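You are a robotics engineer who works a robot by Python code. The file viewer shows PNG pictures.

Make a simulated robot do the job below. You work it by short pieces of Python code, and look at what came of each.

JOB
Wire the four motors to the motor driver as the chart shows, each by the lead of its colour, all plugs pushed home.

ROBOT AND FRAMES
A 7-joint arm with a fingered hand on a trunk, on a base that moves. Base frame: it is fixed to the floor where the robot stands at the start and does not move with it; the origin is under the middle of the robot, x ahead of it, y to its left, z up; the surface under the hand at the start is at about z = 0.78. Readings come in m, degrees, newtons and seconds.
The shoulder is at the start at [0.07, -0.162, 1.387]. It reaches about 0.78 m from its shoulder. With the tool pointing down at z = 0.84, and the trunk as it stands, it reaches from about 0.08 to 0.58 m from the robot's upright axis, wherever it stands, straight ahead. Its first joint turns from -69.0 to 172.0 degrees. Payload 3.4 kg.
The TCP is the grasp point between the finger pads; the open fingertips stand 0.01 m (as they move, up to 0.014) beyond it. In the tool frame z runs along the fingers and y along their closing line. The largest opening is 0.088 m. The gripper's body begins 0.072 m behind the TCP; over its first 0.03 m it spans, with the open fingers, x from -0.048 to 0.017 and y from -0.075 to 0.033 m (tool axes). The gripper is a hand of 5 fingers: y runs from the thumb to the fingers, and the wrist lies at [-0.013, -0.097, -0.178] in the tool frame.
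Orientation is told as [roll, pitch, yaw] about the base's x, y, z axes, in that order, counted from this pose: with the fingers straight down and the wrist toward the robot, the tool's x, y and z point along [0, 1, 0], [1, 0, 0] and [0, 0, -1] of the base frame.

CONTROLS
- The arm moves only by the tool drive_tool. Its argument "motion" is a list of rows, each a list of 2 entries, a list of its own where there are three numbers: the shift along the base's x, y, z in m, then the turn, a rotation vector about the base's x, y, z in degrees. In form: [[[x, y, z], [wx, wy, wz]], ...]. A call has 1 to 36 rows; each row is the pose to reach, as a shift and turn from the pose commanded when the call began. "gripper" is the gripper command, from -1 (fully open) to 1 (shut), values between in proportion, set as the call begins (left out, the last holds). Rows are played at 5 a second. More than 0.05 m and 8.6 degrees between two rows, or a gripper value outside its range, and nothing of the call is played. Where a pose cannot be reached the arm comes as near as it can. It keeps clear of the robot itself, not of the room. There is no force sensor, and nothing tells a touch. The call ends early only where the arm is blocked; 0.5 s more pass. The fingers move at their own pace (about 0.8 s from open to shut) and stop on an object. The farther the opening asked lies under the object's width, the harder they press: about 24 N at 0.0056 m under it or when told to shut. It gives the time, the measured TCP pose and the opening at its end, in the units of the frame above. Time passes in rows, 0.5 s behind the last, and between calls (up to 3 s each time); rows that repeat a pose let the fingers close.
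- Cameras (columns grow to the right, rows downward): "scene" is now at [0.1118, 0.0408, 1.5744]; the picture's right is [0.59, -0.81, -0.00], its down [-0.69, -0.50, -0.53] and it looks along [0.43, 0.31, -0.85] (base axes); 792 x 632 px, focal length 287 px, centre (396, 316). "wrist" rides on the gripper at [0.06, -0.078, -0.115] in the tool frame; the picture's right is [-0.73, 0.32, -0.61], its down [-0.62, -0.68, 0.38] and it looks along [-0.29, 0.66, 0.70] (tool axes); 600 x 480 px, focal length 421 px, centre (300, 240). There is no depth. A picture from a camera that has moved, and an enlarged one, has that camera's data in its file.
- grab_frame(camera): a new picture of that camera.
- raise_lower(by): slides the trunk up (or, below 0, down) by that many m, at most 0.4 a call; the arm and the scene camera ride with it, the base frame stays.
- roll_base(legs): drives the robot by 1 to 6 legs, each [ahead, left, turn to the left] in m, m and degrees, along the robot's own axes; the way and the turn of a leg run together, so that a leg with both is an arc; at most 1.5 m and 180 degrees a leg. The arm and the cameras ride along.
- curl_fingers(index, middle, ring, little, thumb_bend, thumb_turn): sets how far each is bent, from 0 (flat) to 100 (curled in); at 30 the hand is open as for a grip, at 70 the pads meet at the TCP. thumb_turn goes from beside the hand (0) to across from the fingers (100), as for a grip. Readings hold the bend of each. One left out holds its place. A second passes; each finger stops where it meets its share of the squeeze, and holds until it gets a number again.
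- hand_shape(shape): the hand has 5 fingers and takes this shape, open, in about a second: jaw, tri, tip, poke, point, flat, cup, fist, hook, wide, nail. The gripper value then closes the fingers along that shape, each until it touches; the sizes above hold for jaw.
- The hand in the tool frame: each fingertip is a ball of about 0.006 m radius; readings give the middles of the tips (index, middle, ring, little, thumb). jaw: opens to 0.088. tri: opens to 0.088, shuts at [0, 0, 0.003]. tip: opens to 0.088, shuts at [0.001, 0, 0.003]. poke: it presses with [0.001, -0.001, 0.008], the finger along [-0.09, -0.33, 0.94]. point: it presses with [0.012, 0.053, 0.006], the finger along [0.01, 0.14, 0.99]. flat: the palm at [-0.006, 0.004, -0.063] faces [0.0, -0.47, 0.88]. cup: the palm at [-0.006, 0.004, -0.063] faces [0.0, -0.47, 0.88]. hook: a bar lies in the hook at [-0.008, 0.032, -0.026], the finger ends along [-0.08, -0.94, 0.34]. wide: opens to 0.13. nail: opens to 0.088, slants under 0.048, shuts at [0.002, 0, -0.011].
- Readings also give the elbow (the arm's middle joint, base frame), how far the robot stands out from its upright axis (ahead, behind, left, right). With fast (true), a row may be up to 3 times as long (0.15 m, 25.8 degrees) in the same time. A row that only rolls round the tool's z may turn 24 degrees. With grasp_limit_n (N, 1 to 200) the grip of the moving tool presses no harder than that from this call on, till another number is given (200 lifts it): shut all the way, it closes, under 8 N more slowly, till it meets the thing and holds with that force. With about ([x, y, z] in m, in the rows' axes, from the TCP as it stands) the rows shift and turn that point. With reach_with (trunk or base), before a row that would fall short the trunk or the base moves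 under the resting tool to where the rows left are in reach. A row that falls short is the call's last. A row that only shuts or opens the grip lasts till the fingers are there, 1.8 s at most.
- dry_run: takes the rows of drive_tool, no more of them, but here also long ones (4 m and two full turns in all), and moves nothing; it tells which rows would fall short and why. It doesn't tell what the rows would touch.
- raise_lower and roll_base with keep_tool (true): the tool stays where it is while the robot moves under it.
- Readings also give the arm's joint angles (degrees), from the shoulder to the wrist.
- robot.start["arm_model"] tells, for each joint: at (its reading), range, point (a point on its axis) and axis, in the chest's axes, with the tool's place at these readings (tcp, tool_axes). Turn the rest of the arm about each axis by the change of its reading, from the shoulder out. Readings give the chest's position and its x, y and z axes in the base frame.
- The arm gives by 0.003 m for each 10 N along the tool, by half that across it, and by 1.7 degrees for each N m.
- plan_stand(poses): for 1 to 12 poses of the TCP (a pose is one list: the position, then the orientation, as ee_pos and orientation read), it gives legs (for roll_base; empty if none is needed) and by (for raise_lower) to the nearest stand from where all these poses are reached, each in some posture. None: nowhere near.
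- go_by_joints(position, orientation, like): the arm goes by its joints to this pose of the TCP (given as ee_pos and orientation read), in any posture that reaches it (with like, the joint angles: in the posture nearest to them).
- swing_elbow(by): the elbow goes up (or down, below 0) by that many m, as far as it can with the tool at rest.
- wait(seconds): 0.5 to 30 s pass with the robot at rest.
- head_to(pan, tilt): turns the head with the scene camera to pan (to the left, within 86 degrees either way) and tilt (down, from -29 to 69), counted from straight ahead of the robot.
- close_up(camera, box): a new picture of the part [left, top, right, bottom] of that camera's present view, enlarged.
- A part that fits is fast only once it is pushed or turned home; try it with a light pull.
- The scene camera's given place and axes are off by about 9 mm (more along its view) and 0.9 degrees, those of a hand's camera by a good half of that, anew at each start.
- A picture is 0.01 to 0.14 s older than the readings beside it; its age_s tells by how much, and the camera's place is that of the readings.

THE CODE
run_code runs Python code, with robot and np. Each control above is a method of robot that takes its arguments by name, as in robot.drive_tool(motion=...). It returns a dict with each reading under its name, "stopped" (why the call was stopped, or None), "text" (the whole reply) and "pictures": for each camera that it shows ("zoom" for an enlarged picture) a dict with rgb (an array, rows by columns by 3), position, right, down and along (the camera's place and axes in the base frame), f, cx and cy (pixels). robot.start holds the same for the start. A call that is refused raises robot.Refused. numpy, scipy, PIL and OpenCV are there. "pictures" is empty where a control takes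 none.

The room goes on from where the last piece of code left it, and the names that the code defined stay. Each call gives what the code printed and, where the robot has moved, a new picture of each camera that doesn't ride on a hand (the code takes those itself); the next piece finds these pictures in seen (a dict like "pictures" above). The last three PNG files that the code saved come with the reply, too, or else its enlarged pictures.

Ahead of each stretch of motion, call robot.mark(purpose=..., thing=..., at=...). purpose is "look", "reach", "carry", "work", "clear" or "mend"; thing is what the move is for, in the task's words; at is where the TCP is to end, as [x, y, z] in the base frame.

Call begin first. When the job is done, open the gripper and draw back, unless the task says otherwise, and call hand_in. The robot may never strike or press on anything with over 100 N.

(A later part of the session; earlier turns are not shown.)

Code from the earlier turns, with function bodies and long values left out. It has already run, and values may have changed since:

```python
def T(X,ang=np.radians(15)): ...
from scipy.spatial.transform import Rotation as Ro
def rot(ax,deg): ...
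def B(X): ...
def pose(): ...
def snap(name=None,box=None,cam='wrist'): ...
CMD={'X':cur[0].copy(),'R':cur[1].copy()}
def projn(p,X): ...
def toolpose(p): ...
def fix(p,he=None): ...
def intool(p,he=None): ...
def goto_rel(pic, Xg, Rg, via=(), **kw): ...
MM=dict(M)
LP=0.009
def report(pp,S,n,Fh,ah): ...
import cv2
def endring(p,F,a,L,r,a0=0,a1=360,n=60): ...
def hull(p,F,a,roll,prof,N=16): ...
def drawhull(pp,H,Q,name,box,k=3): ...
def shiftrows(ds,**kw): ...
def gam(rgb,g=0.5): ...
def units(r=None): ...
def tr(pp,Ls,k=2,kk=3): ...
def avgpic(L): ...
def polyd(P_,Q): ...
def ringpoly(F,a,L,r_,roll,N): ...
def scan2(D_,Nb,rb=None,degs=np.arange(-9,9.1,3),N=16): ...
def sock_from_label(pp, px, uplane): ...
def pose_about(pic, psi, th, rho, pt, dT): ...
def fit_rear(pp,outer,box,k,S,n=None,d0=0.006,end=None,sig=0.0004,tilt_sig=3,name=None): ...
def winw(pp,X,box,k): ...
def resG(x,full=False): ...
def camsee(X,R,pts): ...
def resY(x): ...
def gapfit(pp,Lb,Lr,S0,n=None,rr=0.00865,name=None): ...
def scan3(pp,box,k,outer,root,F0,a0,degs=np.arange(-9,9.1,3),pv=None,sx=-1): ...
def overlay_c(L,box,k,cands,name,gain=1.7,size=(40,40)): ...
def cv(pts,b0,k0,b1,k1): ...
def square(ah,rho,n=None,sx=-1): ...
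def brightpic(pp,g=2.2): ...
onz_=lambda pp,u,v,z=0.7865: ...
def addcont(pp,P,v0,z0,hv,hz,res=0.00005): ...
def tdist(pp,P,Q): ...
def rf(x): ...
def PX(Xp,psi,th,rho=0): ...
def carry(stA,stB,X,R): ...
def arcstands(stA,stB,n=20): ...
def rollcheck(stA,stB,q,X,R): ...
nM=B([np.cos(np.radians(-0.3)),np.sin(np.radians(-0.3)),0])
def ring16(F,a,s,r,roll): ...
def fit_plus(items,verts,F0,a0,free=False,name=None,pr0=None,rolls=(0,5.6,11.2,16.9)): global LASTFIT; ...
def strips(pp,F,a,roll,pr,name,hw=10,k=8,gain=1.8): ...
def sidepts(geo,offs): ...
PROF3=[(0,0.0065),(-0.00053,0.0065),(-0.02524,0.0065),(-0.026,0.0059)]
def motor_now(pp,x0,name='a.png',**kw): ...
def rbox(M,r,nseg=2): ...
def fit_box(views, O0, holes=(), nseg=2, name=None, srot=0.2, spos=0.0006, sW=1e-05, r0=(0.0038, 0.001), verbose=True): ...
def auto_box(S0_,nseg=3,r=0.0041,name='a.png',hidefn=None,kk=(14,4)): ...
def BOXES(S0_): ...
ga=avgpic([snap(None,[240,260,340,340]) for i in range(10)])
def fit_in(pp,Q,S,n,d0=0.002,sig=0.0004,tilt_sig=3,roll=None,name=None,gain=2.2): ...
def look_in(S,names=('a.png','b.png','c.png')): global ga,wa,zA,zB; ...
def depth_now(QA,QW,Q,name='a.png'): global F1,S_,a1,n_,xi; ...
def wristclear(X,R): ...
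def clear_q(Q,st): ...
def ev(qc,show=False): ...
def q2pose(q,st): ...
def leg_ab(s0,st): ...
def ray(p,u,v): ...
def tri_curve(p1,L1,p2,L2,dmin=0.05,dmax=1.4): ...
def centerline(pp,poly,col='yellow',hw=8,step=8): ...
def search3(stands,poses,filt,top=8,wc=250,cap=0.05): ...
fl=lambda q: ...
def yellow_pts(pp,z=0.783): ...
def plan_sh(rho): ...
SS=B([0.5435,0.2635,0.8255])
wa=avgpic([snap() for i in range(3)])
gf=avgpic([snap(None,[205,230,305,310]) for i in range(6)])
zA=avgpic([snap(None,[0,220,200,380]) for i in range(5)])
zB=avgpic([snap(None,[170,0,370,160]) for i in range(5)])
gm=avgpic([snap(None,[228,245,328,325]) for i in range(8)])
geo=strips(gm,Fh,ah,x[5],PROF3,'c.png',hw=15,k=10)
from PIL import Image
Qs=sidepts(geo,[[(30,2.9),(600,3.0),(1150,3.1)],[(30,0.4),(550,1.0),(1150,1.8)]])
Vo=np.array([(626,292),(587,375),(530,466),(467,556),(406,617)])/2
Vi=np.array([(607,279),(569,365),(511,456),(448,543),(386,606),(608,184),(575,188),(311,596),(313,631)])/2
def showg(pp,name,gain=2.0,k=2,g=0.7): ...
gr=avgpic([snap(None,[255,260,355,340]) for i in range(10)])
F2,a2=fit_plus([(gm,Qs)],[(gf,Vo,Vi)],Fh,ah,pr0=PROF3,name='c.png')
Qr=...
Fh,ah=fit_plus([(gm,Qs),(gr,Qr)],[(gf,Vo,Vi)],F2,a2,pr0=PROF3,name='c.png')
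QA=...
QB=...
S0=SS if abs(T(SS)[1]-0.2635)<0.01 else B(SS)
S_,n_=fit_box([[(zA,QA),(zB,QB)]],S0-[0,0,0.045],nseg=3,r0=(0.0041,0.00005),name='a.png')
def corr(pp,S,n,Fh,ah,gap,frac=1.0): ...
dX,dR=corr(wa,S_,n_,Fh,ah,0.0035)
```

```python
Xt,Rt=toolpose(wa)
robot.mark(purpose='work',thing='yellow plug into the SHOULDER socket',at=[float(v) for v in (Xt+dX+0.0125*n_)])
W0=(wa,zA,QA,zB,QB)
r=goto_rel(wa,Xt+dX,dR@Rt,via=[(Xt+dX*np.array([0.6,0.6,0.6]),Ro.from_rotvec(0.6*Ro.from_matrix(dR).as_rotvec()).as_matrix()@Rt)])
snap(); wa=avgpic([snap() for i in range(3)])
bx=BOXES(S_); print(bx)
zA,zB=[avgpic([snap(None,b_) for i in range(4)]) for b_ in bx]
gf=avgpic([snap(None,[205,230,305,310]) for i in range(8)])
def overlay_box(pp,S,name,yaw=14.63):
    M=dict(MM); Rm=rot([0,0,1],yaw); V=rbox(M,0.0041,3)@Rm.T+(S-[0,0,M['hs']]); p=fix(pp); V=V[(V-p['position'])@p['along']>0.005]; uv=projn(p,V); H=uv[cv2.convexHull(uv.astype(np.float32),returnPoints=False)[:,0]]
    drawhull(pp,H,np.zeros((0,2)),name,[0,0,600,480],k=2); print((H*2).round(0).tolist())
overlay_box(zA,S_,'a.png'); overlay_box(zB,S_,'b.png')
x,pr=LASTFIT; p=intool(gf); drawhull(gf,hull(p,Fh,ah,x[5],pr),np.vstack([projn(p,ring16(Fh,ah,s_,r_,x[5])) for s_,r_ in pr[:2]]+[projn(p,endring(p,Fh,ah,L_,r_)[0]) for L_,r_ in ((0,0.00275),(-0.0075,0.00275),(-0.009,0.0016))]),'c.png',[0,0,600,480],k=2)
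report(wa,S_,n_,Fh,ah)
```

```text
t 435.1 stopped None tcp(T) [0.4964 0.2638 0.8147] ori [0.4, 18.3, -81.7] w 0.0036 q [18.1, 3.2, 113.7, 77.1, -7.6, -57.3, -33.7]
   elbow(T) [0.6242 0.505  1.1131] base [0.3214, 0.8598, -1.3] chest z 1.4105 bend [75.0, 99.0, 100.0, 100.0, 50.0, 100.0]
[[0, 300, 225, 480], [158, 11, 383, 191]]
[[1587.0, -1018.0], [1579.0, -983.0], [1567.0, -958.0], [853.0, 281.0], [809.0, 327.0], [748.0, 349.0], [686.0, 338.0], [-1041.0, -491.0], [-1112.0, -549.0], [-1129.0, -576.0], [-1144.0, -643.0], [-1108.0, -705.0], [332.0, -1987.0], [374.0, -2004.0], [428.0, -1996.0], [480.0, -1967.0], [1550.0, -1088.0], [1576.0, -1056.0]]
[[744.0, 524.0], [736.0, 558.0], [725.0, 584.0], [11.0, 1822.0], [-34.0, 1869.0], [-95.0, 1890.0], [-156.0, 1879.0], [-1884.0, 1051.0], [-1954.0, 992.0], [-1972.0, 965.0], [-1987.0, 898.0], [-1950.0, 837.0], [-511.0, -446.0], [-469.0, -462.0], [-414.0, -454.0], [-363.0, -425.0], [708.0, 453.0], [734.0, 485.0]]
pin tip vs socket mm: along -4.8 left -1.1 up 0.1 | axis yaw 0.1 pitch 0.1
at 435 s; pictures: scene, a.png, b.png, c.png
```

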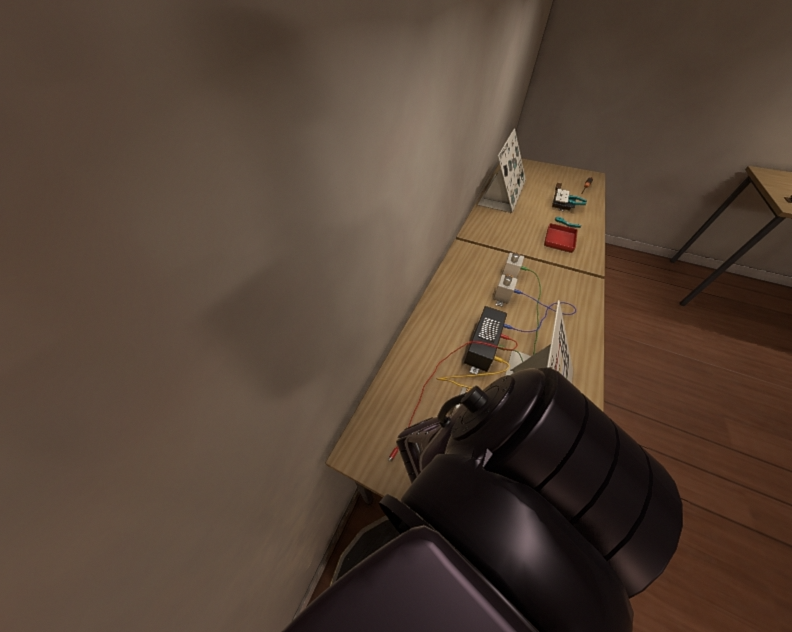

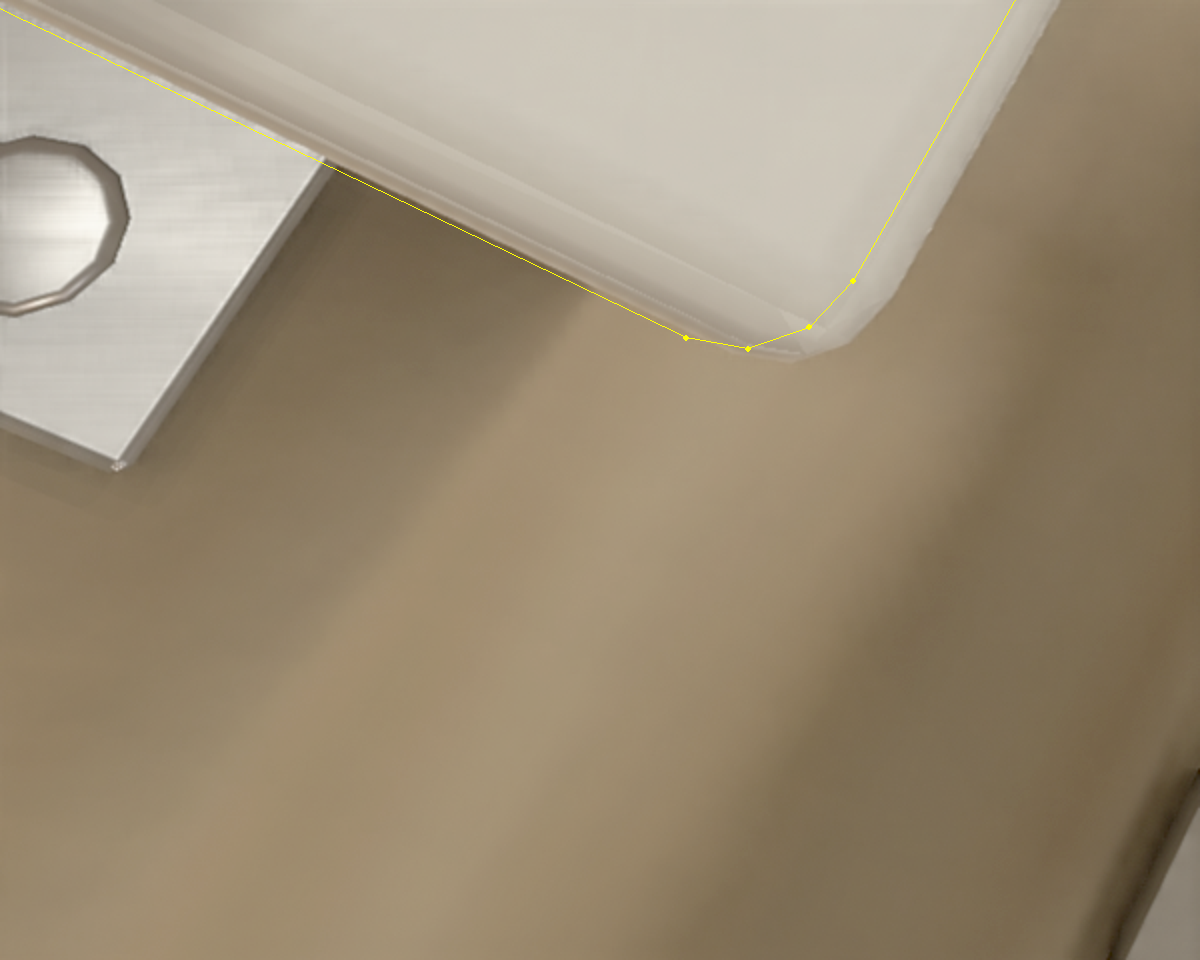

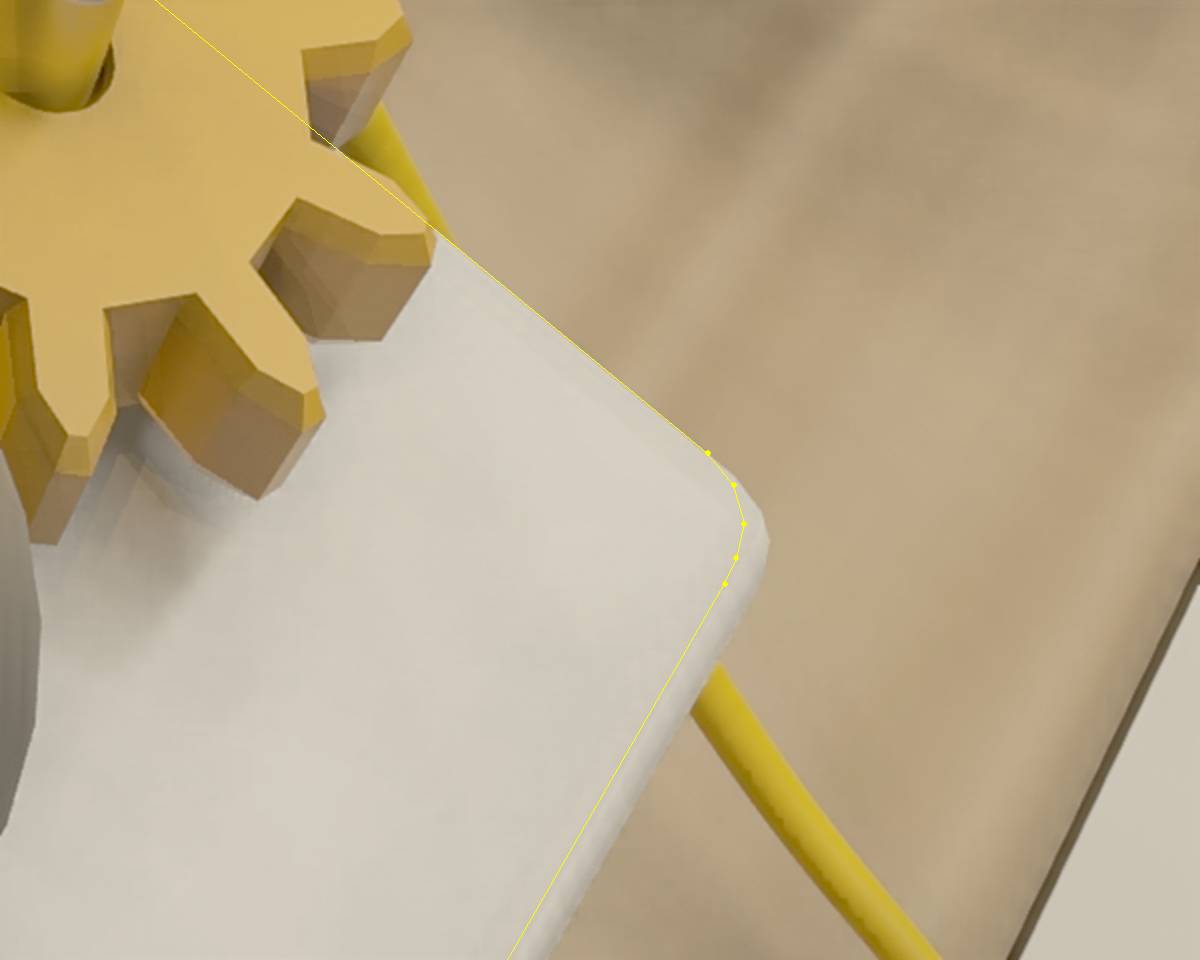

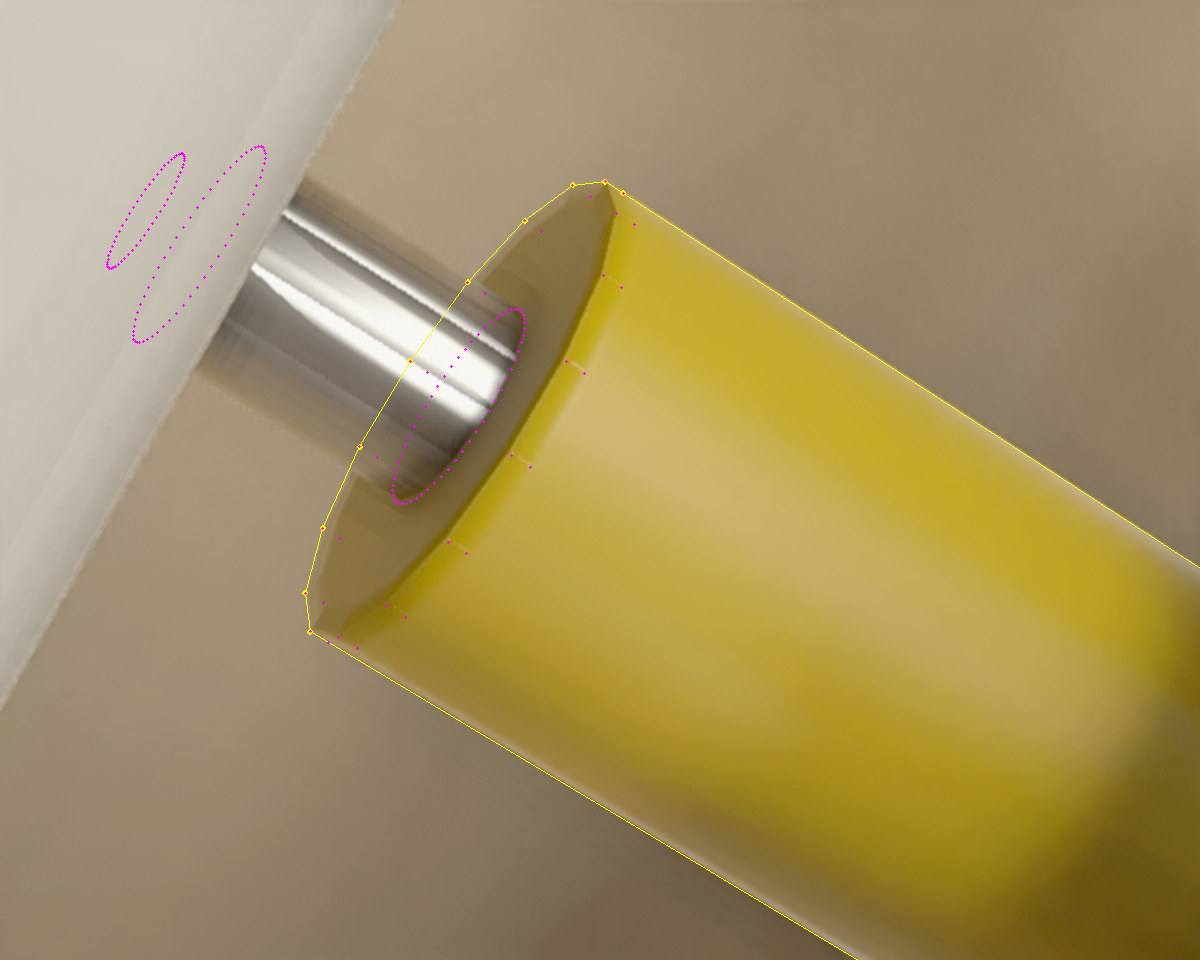

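```python
showg(zA,'a.png',1.3,2,0.8); showg(zB,'b.png',1.3,2,0.8)
QA=tr(zA,[[(345,168),(580,283)],[(850,342),(890,300)],[(900,286),(1055,10)]])
QB=tr(zB,[[(458,245),(728,466)],[(735,474),(758,505)],[(762,514),(769,540)],[(768,550),(759,585)],[(750,606),(722,656)],[(686,718),(550,950)]])
S_,n_=fit_box([[(W0[1],W0[2]),(W0[3],W0[4])],[(zA,QA),(zB,QB)]],S0-[0,0,0.045],nseg=3,r0=(0.0041,0.00005),name='c.png')
report(wa,S_,n_,Fh,ah)
```

```text
cost 7.3 socket [0.5427 0.2623 0.8262] yaw 14.65 r 4.08 dims [ 0.  0. -0.] cam turn [-0.05 -0.06 -0.04] [array([-1.3, -0.1, -0.2])]
pin tip vs socket mm: along -3.3 left -1.0 up 0.3 | axis yaw 0.0 pitch 0.2
at 435 s; pictures: a.png, b.png, c.png
```

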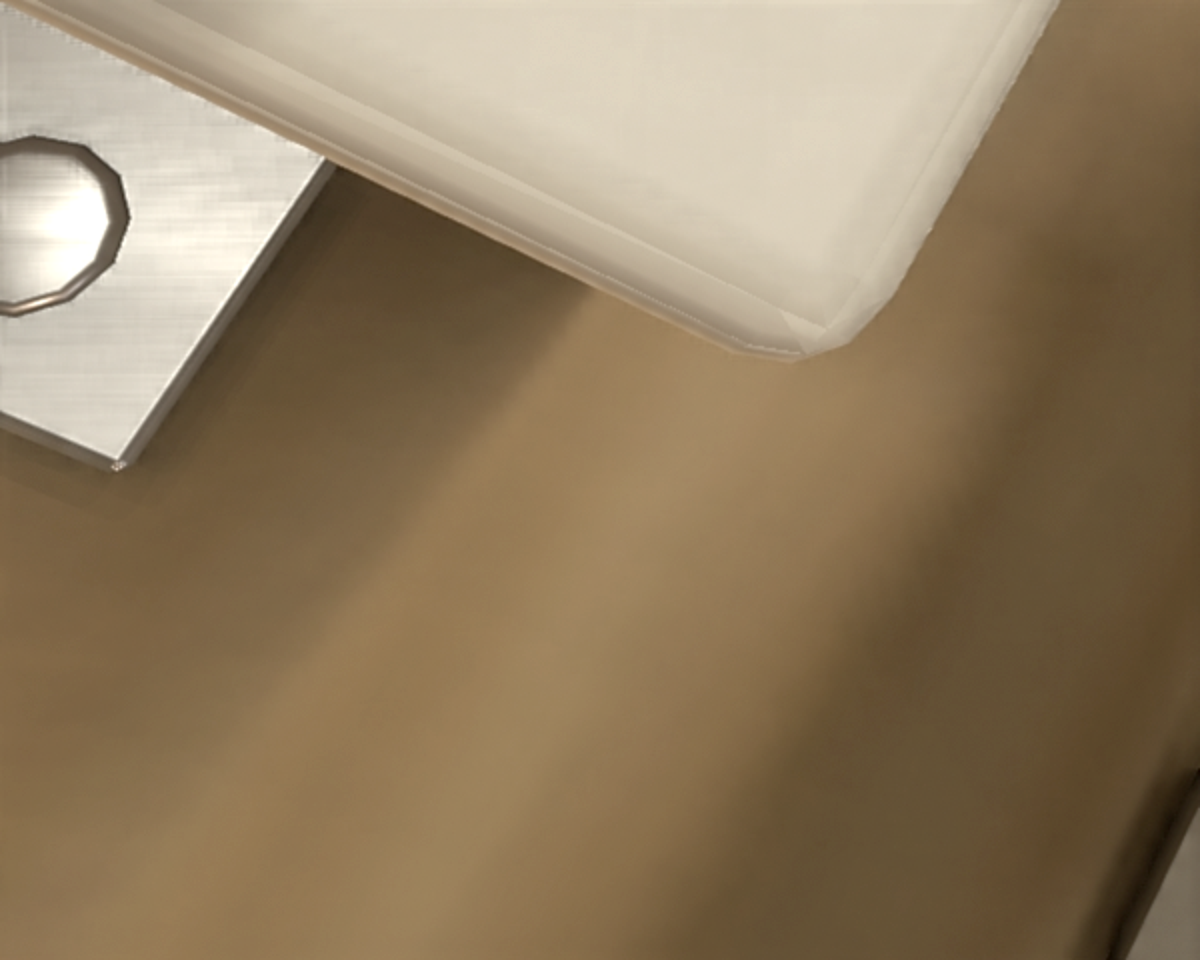

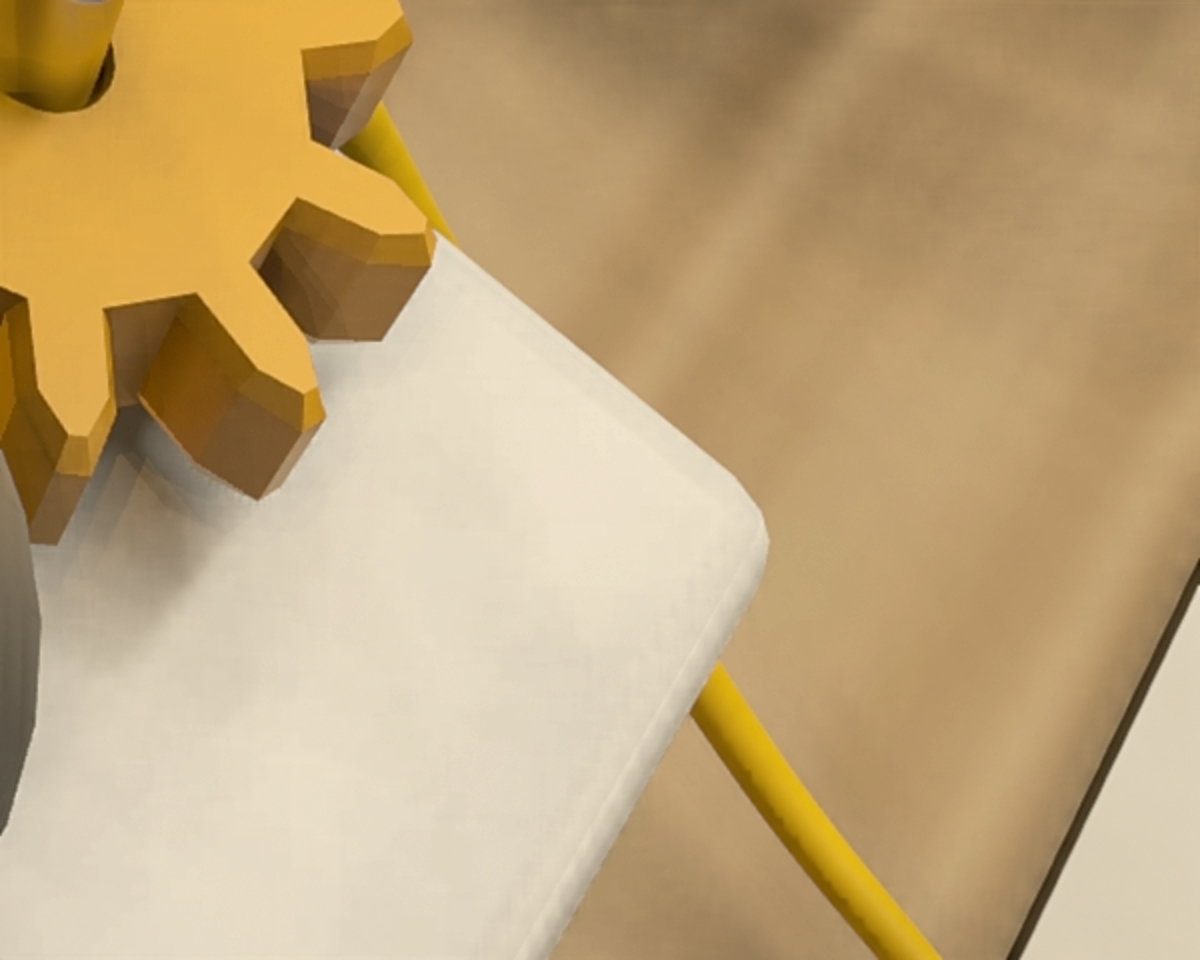

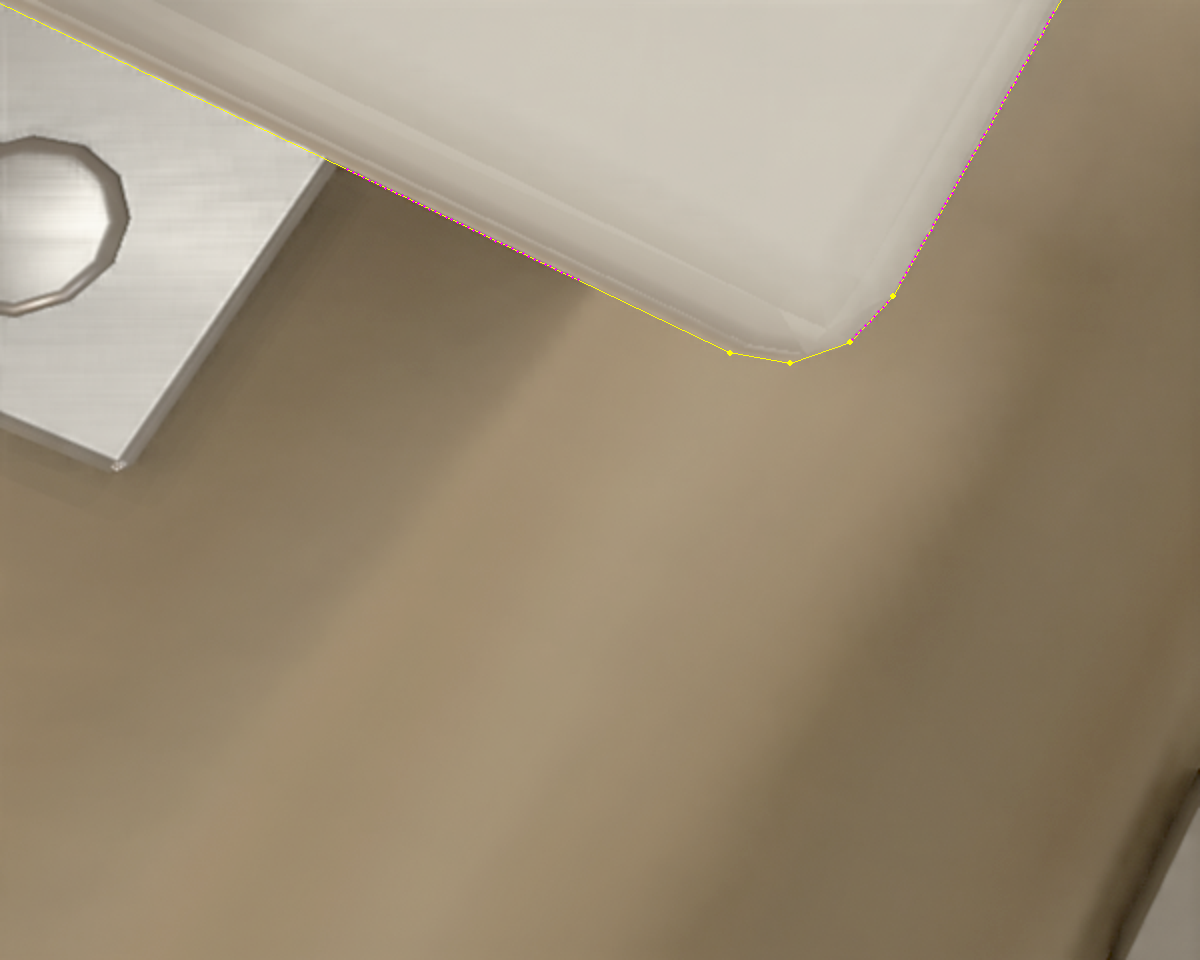

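```python
REF=np.array(robot.grab_frame(camera='scene')['pictures']['scene']['position'])
nT=T(n_); lT=np.cross([0,0,1],nT); zT=np.array([0,0,1.])
c_=0.00075*lT-0.0003*zT
r=shiftrows([c_+0.001*nT,c_+0.003*nT,c_+0.005*nT,c_+0.0072*nT])
print(units(r))
F1,a1=Fh,ah; xi=np.array([0,0,0,0,0,LASTFIT[0][5]])
look_in(S_)
```

```text
t 436.3 stopped None tcp(T) [0.5038 0.2648 0.8131] ori [0.4, 18.2, -81.7] w 0.0036 q [19.7, 3.1, 114.6, 77.4, -8.7, -56.8, -34.4]
   elbow(T) [0.6291 0.5    1.117 ] base [0.3214, 0.8598, -1.3] chest z 1.4089 bend [75.0, 99.0, 100.0, 100.0, 50.0, 100.0]
[-0.9 -0.1 -0.7]
tips [[2.6, 5.8, -10.5], [0.6, -8.6, -12.6]]
at 436 s; pictures: scene, b.png, a.png, c.png
```

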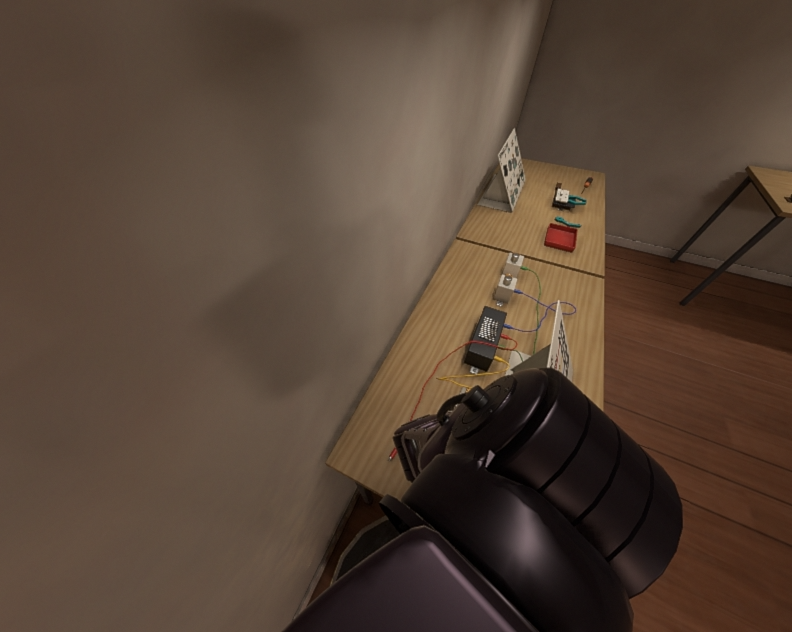

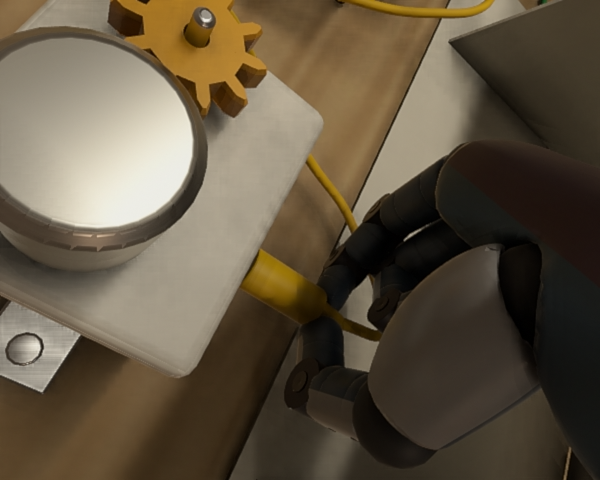

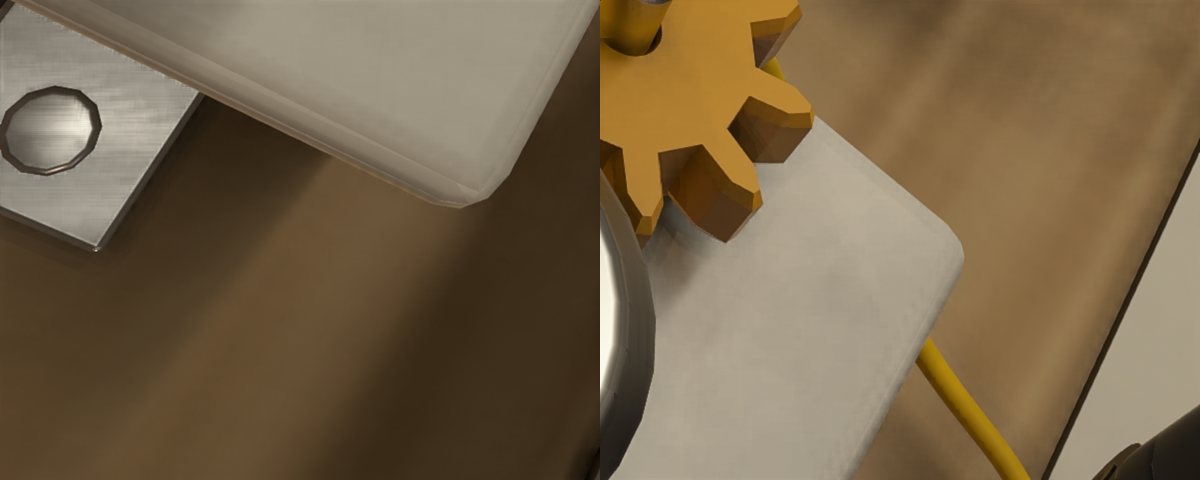

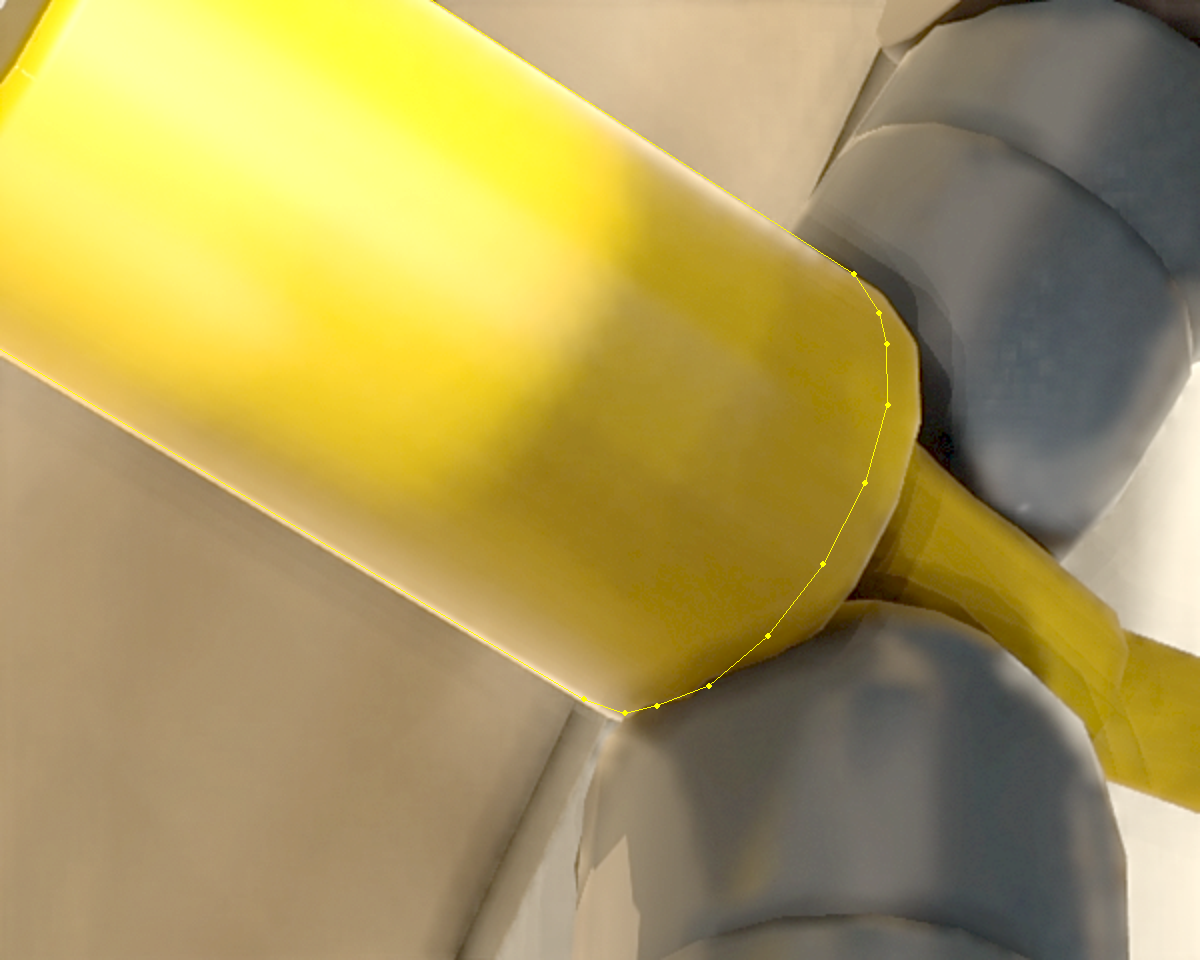

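```python
QA=tr(zA,[[(205,96),(328,153)],[(490,196),(509,175)],[(514,167),(596,25)]],k=1)
QB=tr(zB,[[(220,120),(342,220)],[(346,224),(358,239)],[(361,244),(364,256)],[(364,261),(359,278)],[(354,289),(330,332)],[(314,362),(248,475)]],k=1)
S_,n_=fit_box([[(W0[1],W0[2]),(W0[3],W0[4])],[(zA,QA),(zB,QB)]],S0-[0,0,0.045],nseg=3,r0=(0.0041,0.00005),name='a.png')
Q=tr(ga,[[(440,5),(860,278)],[(892,302),(915,340)],[(919,355),(920,415)],[(912,448),(895,502)],[(888,516),(860,572)],[(853,585),(828,620)],[(5,358),(600,712)]])
F1,a1,xi=fit_in(ga,Q,S_,n_,name='b.png')
```

```text
cost 14.5 socket [0.5437 0.2628 0.8266] yaw 14.65 r 4.08 dims [ 0.  0. -0.] cam turn [-0.06  0.   -0.02] [array([-0.5,  0.4,  0.2])]
cost 0.8 depth/left/up [ 1.8  0.  -0.1] yaw/pitch [0.1 0.2] rear in hand [  8.   -2.9 -12.9] roll -2.7
at 436 s; pictures: a.png, b.png
```

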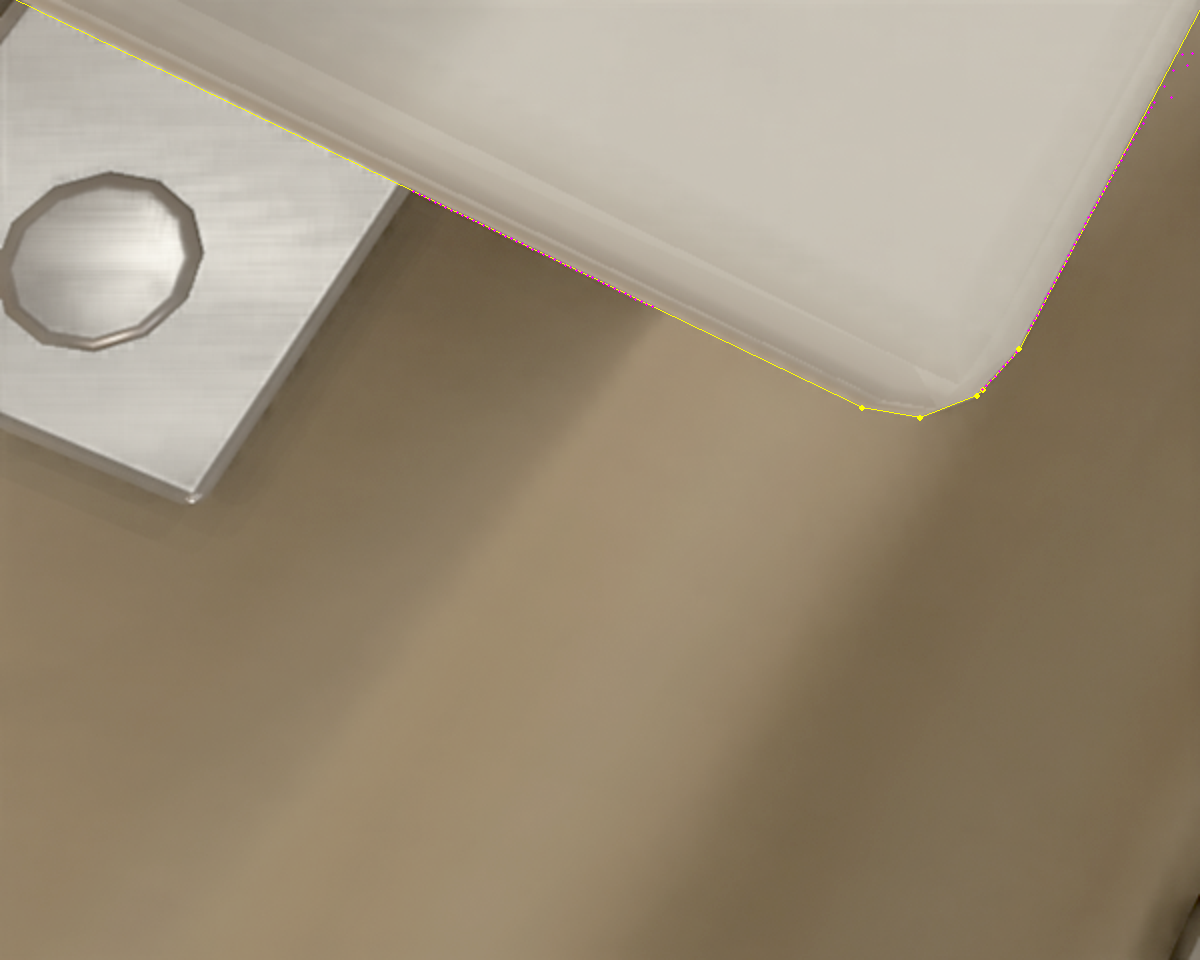

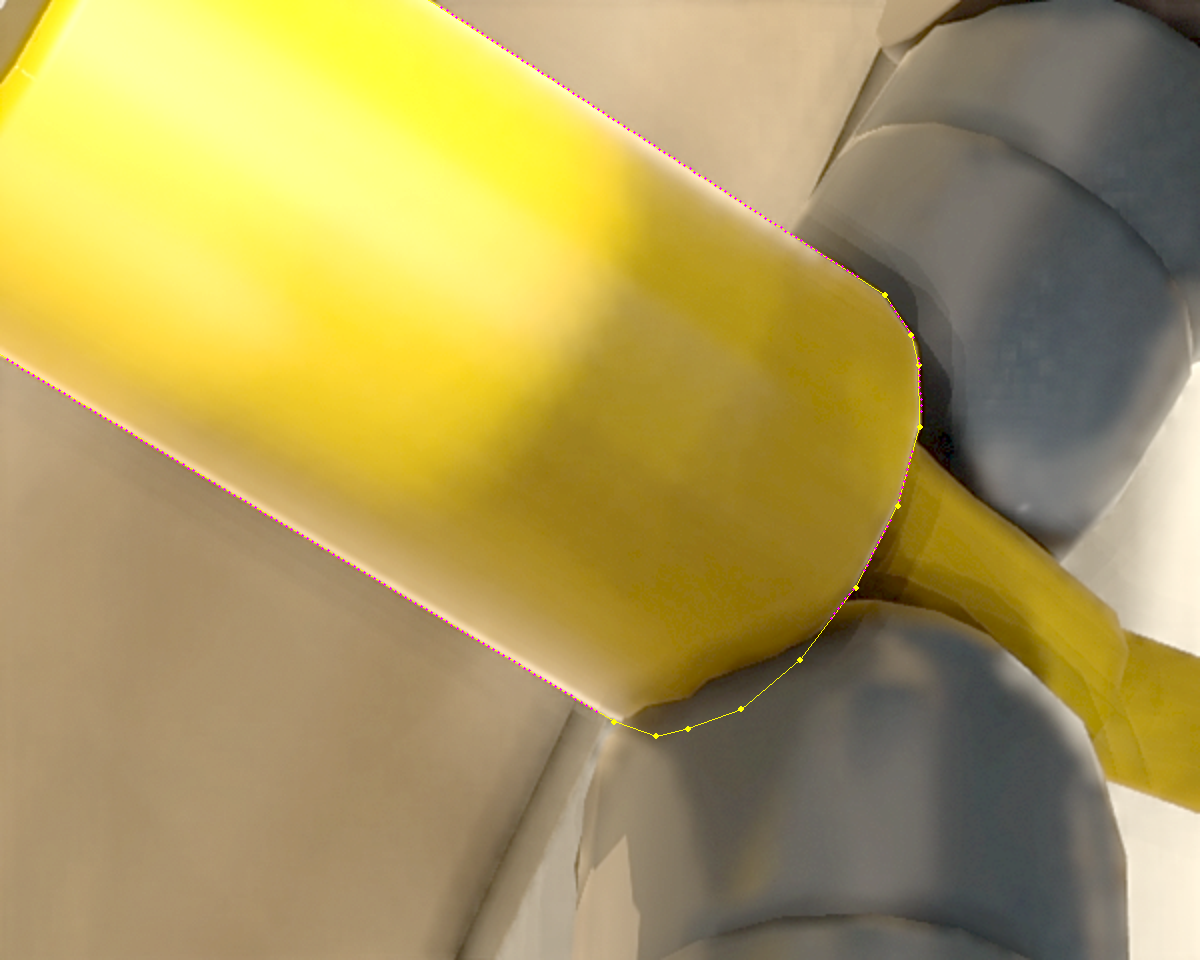

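```python
nT=T(n_); lT=np.cross([0,0,1],nT)
r=shiftrows([0.0017*nT,0.0034*nT,0.005*nT])
print(units(r))
look_in(S_)
```

```text
t 437.1 stopped None tcp(T) [0.5066 0.2651 0.8136] ori [0.3, 18.2, -81.8] w 0.0033 q [20.1, 2.8, 114.4, 77.7, -9.2, -56.6, -34.0]
   elbow(T) [0.633  0.5027 1.1157] base [0.3214, 0.8598, -1.3] chest z 1.4098 bend [75.0, 99.0, 100.0, 100.0, 50.0, 100.0]
[-2.   0.  -0.6]
tips [[2.6, 5.8, -10.5], [-0.6, -8.4, -12.2]]
at 437 s; pictures: scene, b.png, a.png, c.png
```

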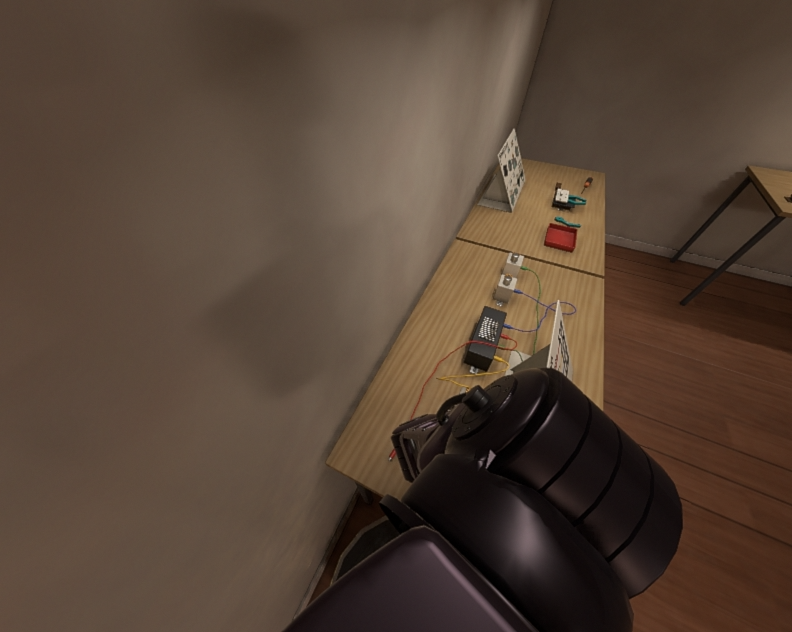

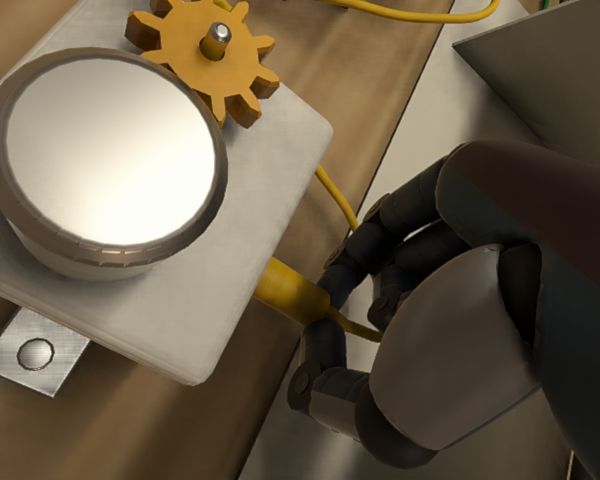

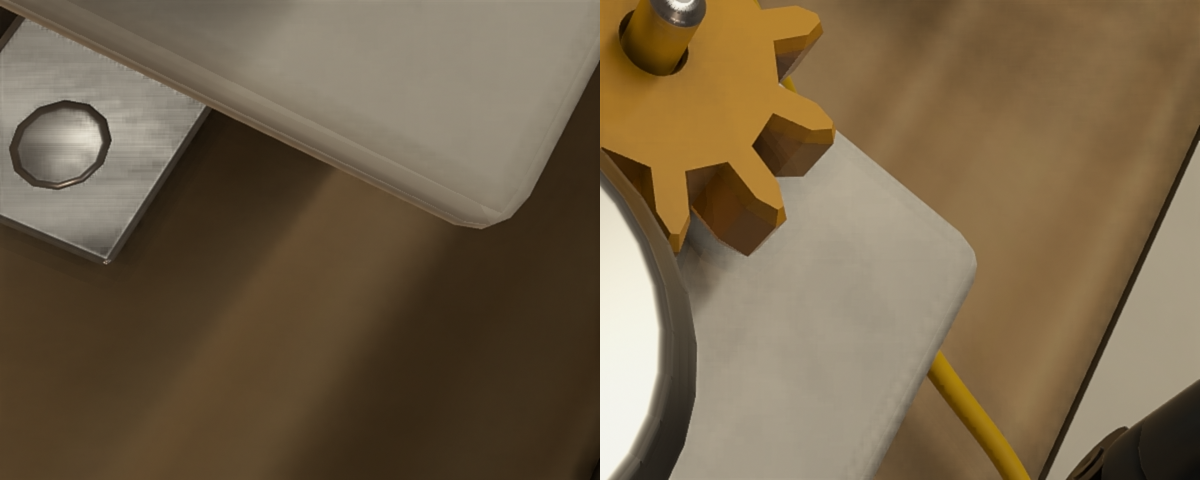

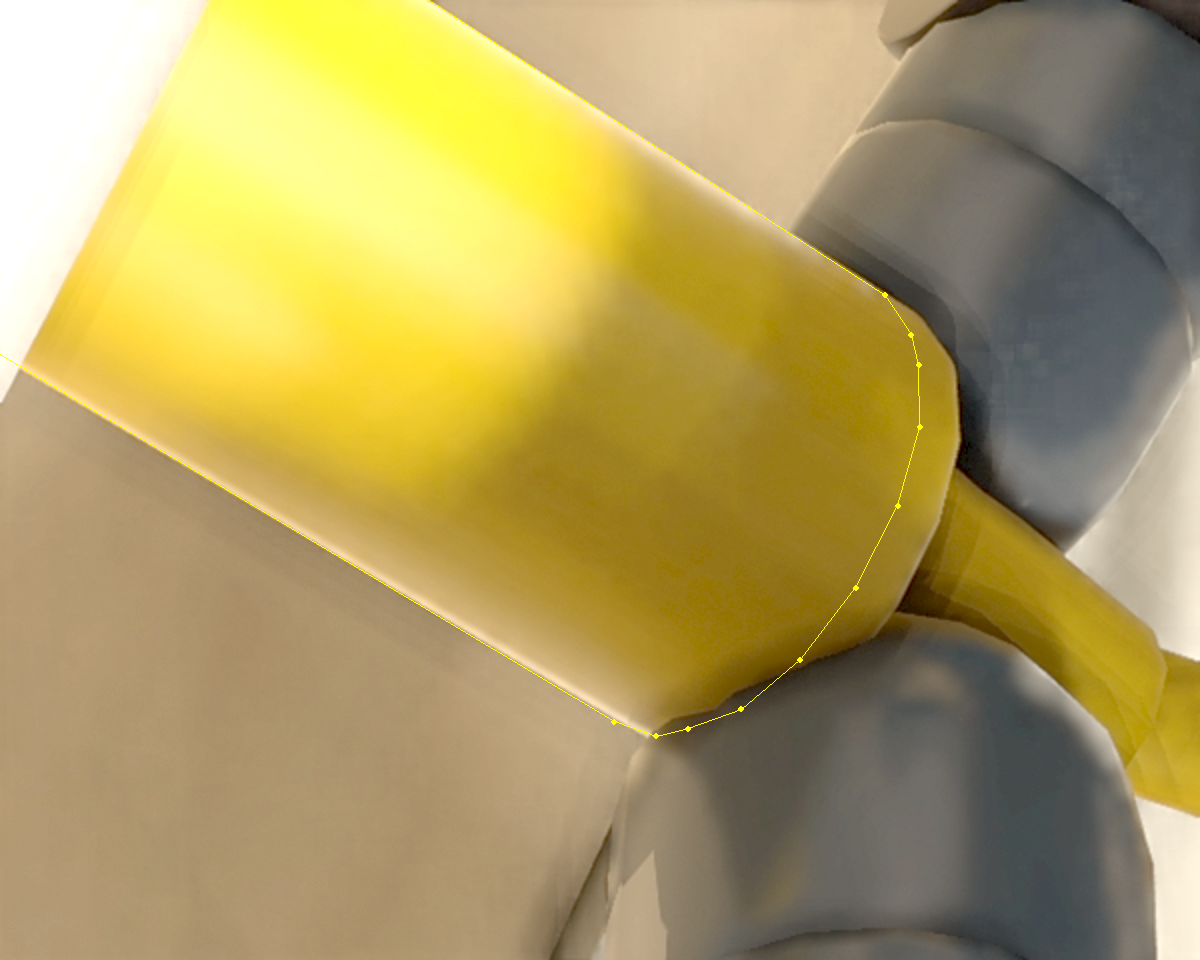

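```python
QA=tr(zA,[[(215,109),(335,167)],[(510,216),(528,198)],[(534,188),(590,78)]],k=1)
QB=tr(zB,[[(240,135),(352,227)],[(357,231),(370,247)],[(373,252),(376,264)],[(376,269),(371,286)],[(366,297),(341,345)],[(324,378),(272,475)]],k=1)
S_,n_=fit_box([[(W0[1],W0[2]),(W0[3],W0[4])],[(zA,QA),(zB,QB)]],S0-[0,0,0.045],nseg=3,r0=(0.0041,0.00005),name='a.png')
Q=tr(ga,[[(440,5),(905,305)],[(925,322),(952,360)],[(957,375),(959,435)],[(953,468),(937,524)],[(930,537),(902,595)],[(893,610),(875,635)],[(30,373),(640,732)]])
F1,a1,xi=fit_in(ga,Q,S_,n_,name='b.png')
```

```text
cost 9.1 socket [0.543  0.2627 0.8267] yaw 14.66 r 4.08 dims [0. 0. 0.] cam turn [-0.07 -0.05 -0.04] [array([-1.1,  0.3,  0.3])]
cost 1.0 depth/left/up [ 3.9  0.1 -0.1] yaw/pitch [0.3 0.2] rear in hand [  6.6  -2.5 -12.8] roll -2.2
at 437 s; pictures: a.png, b.png
```

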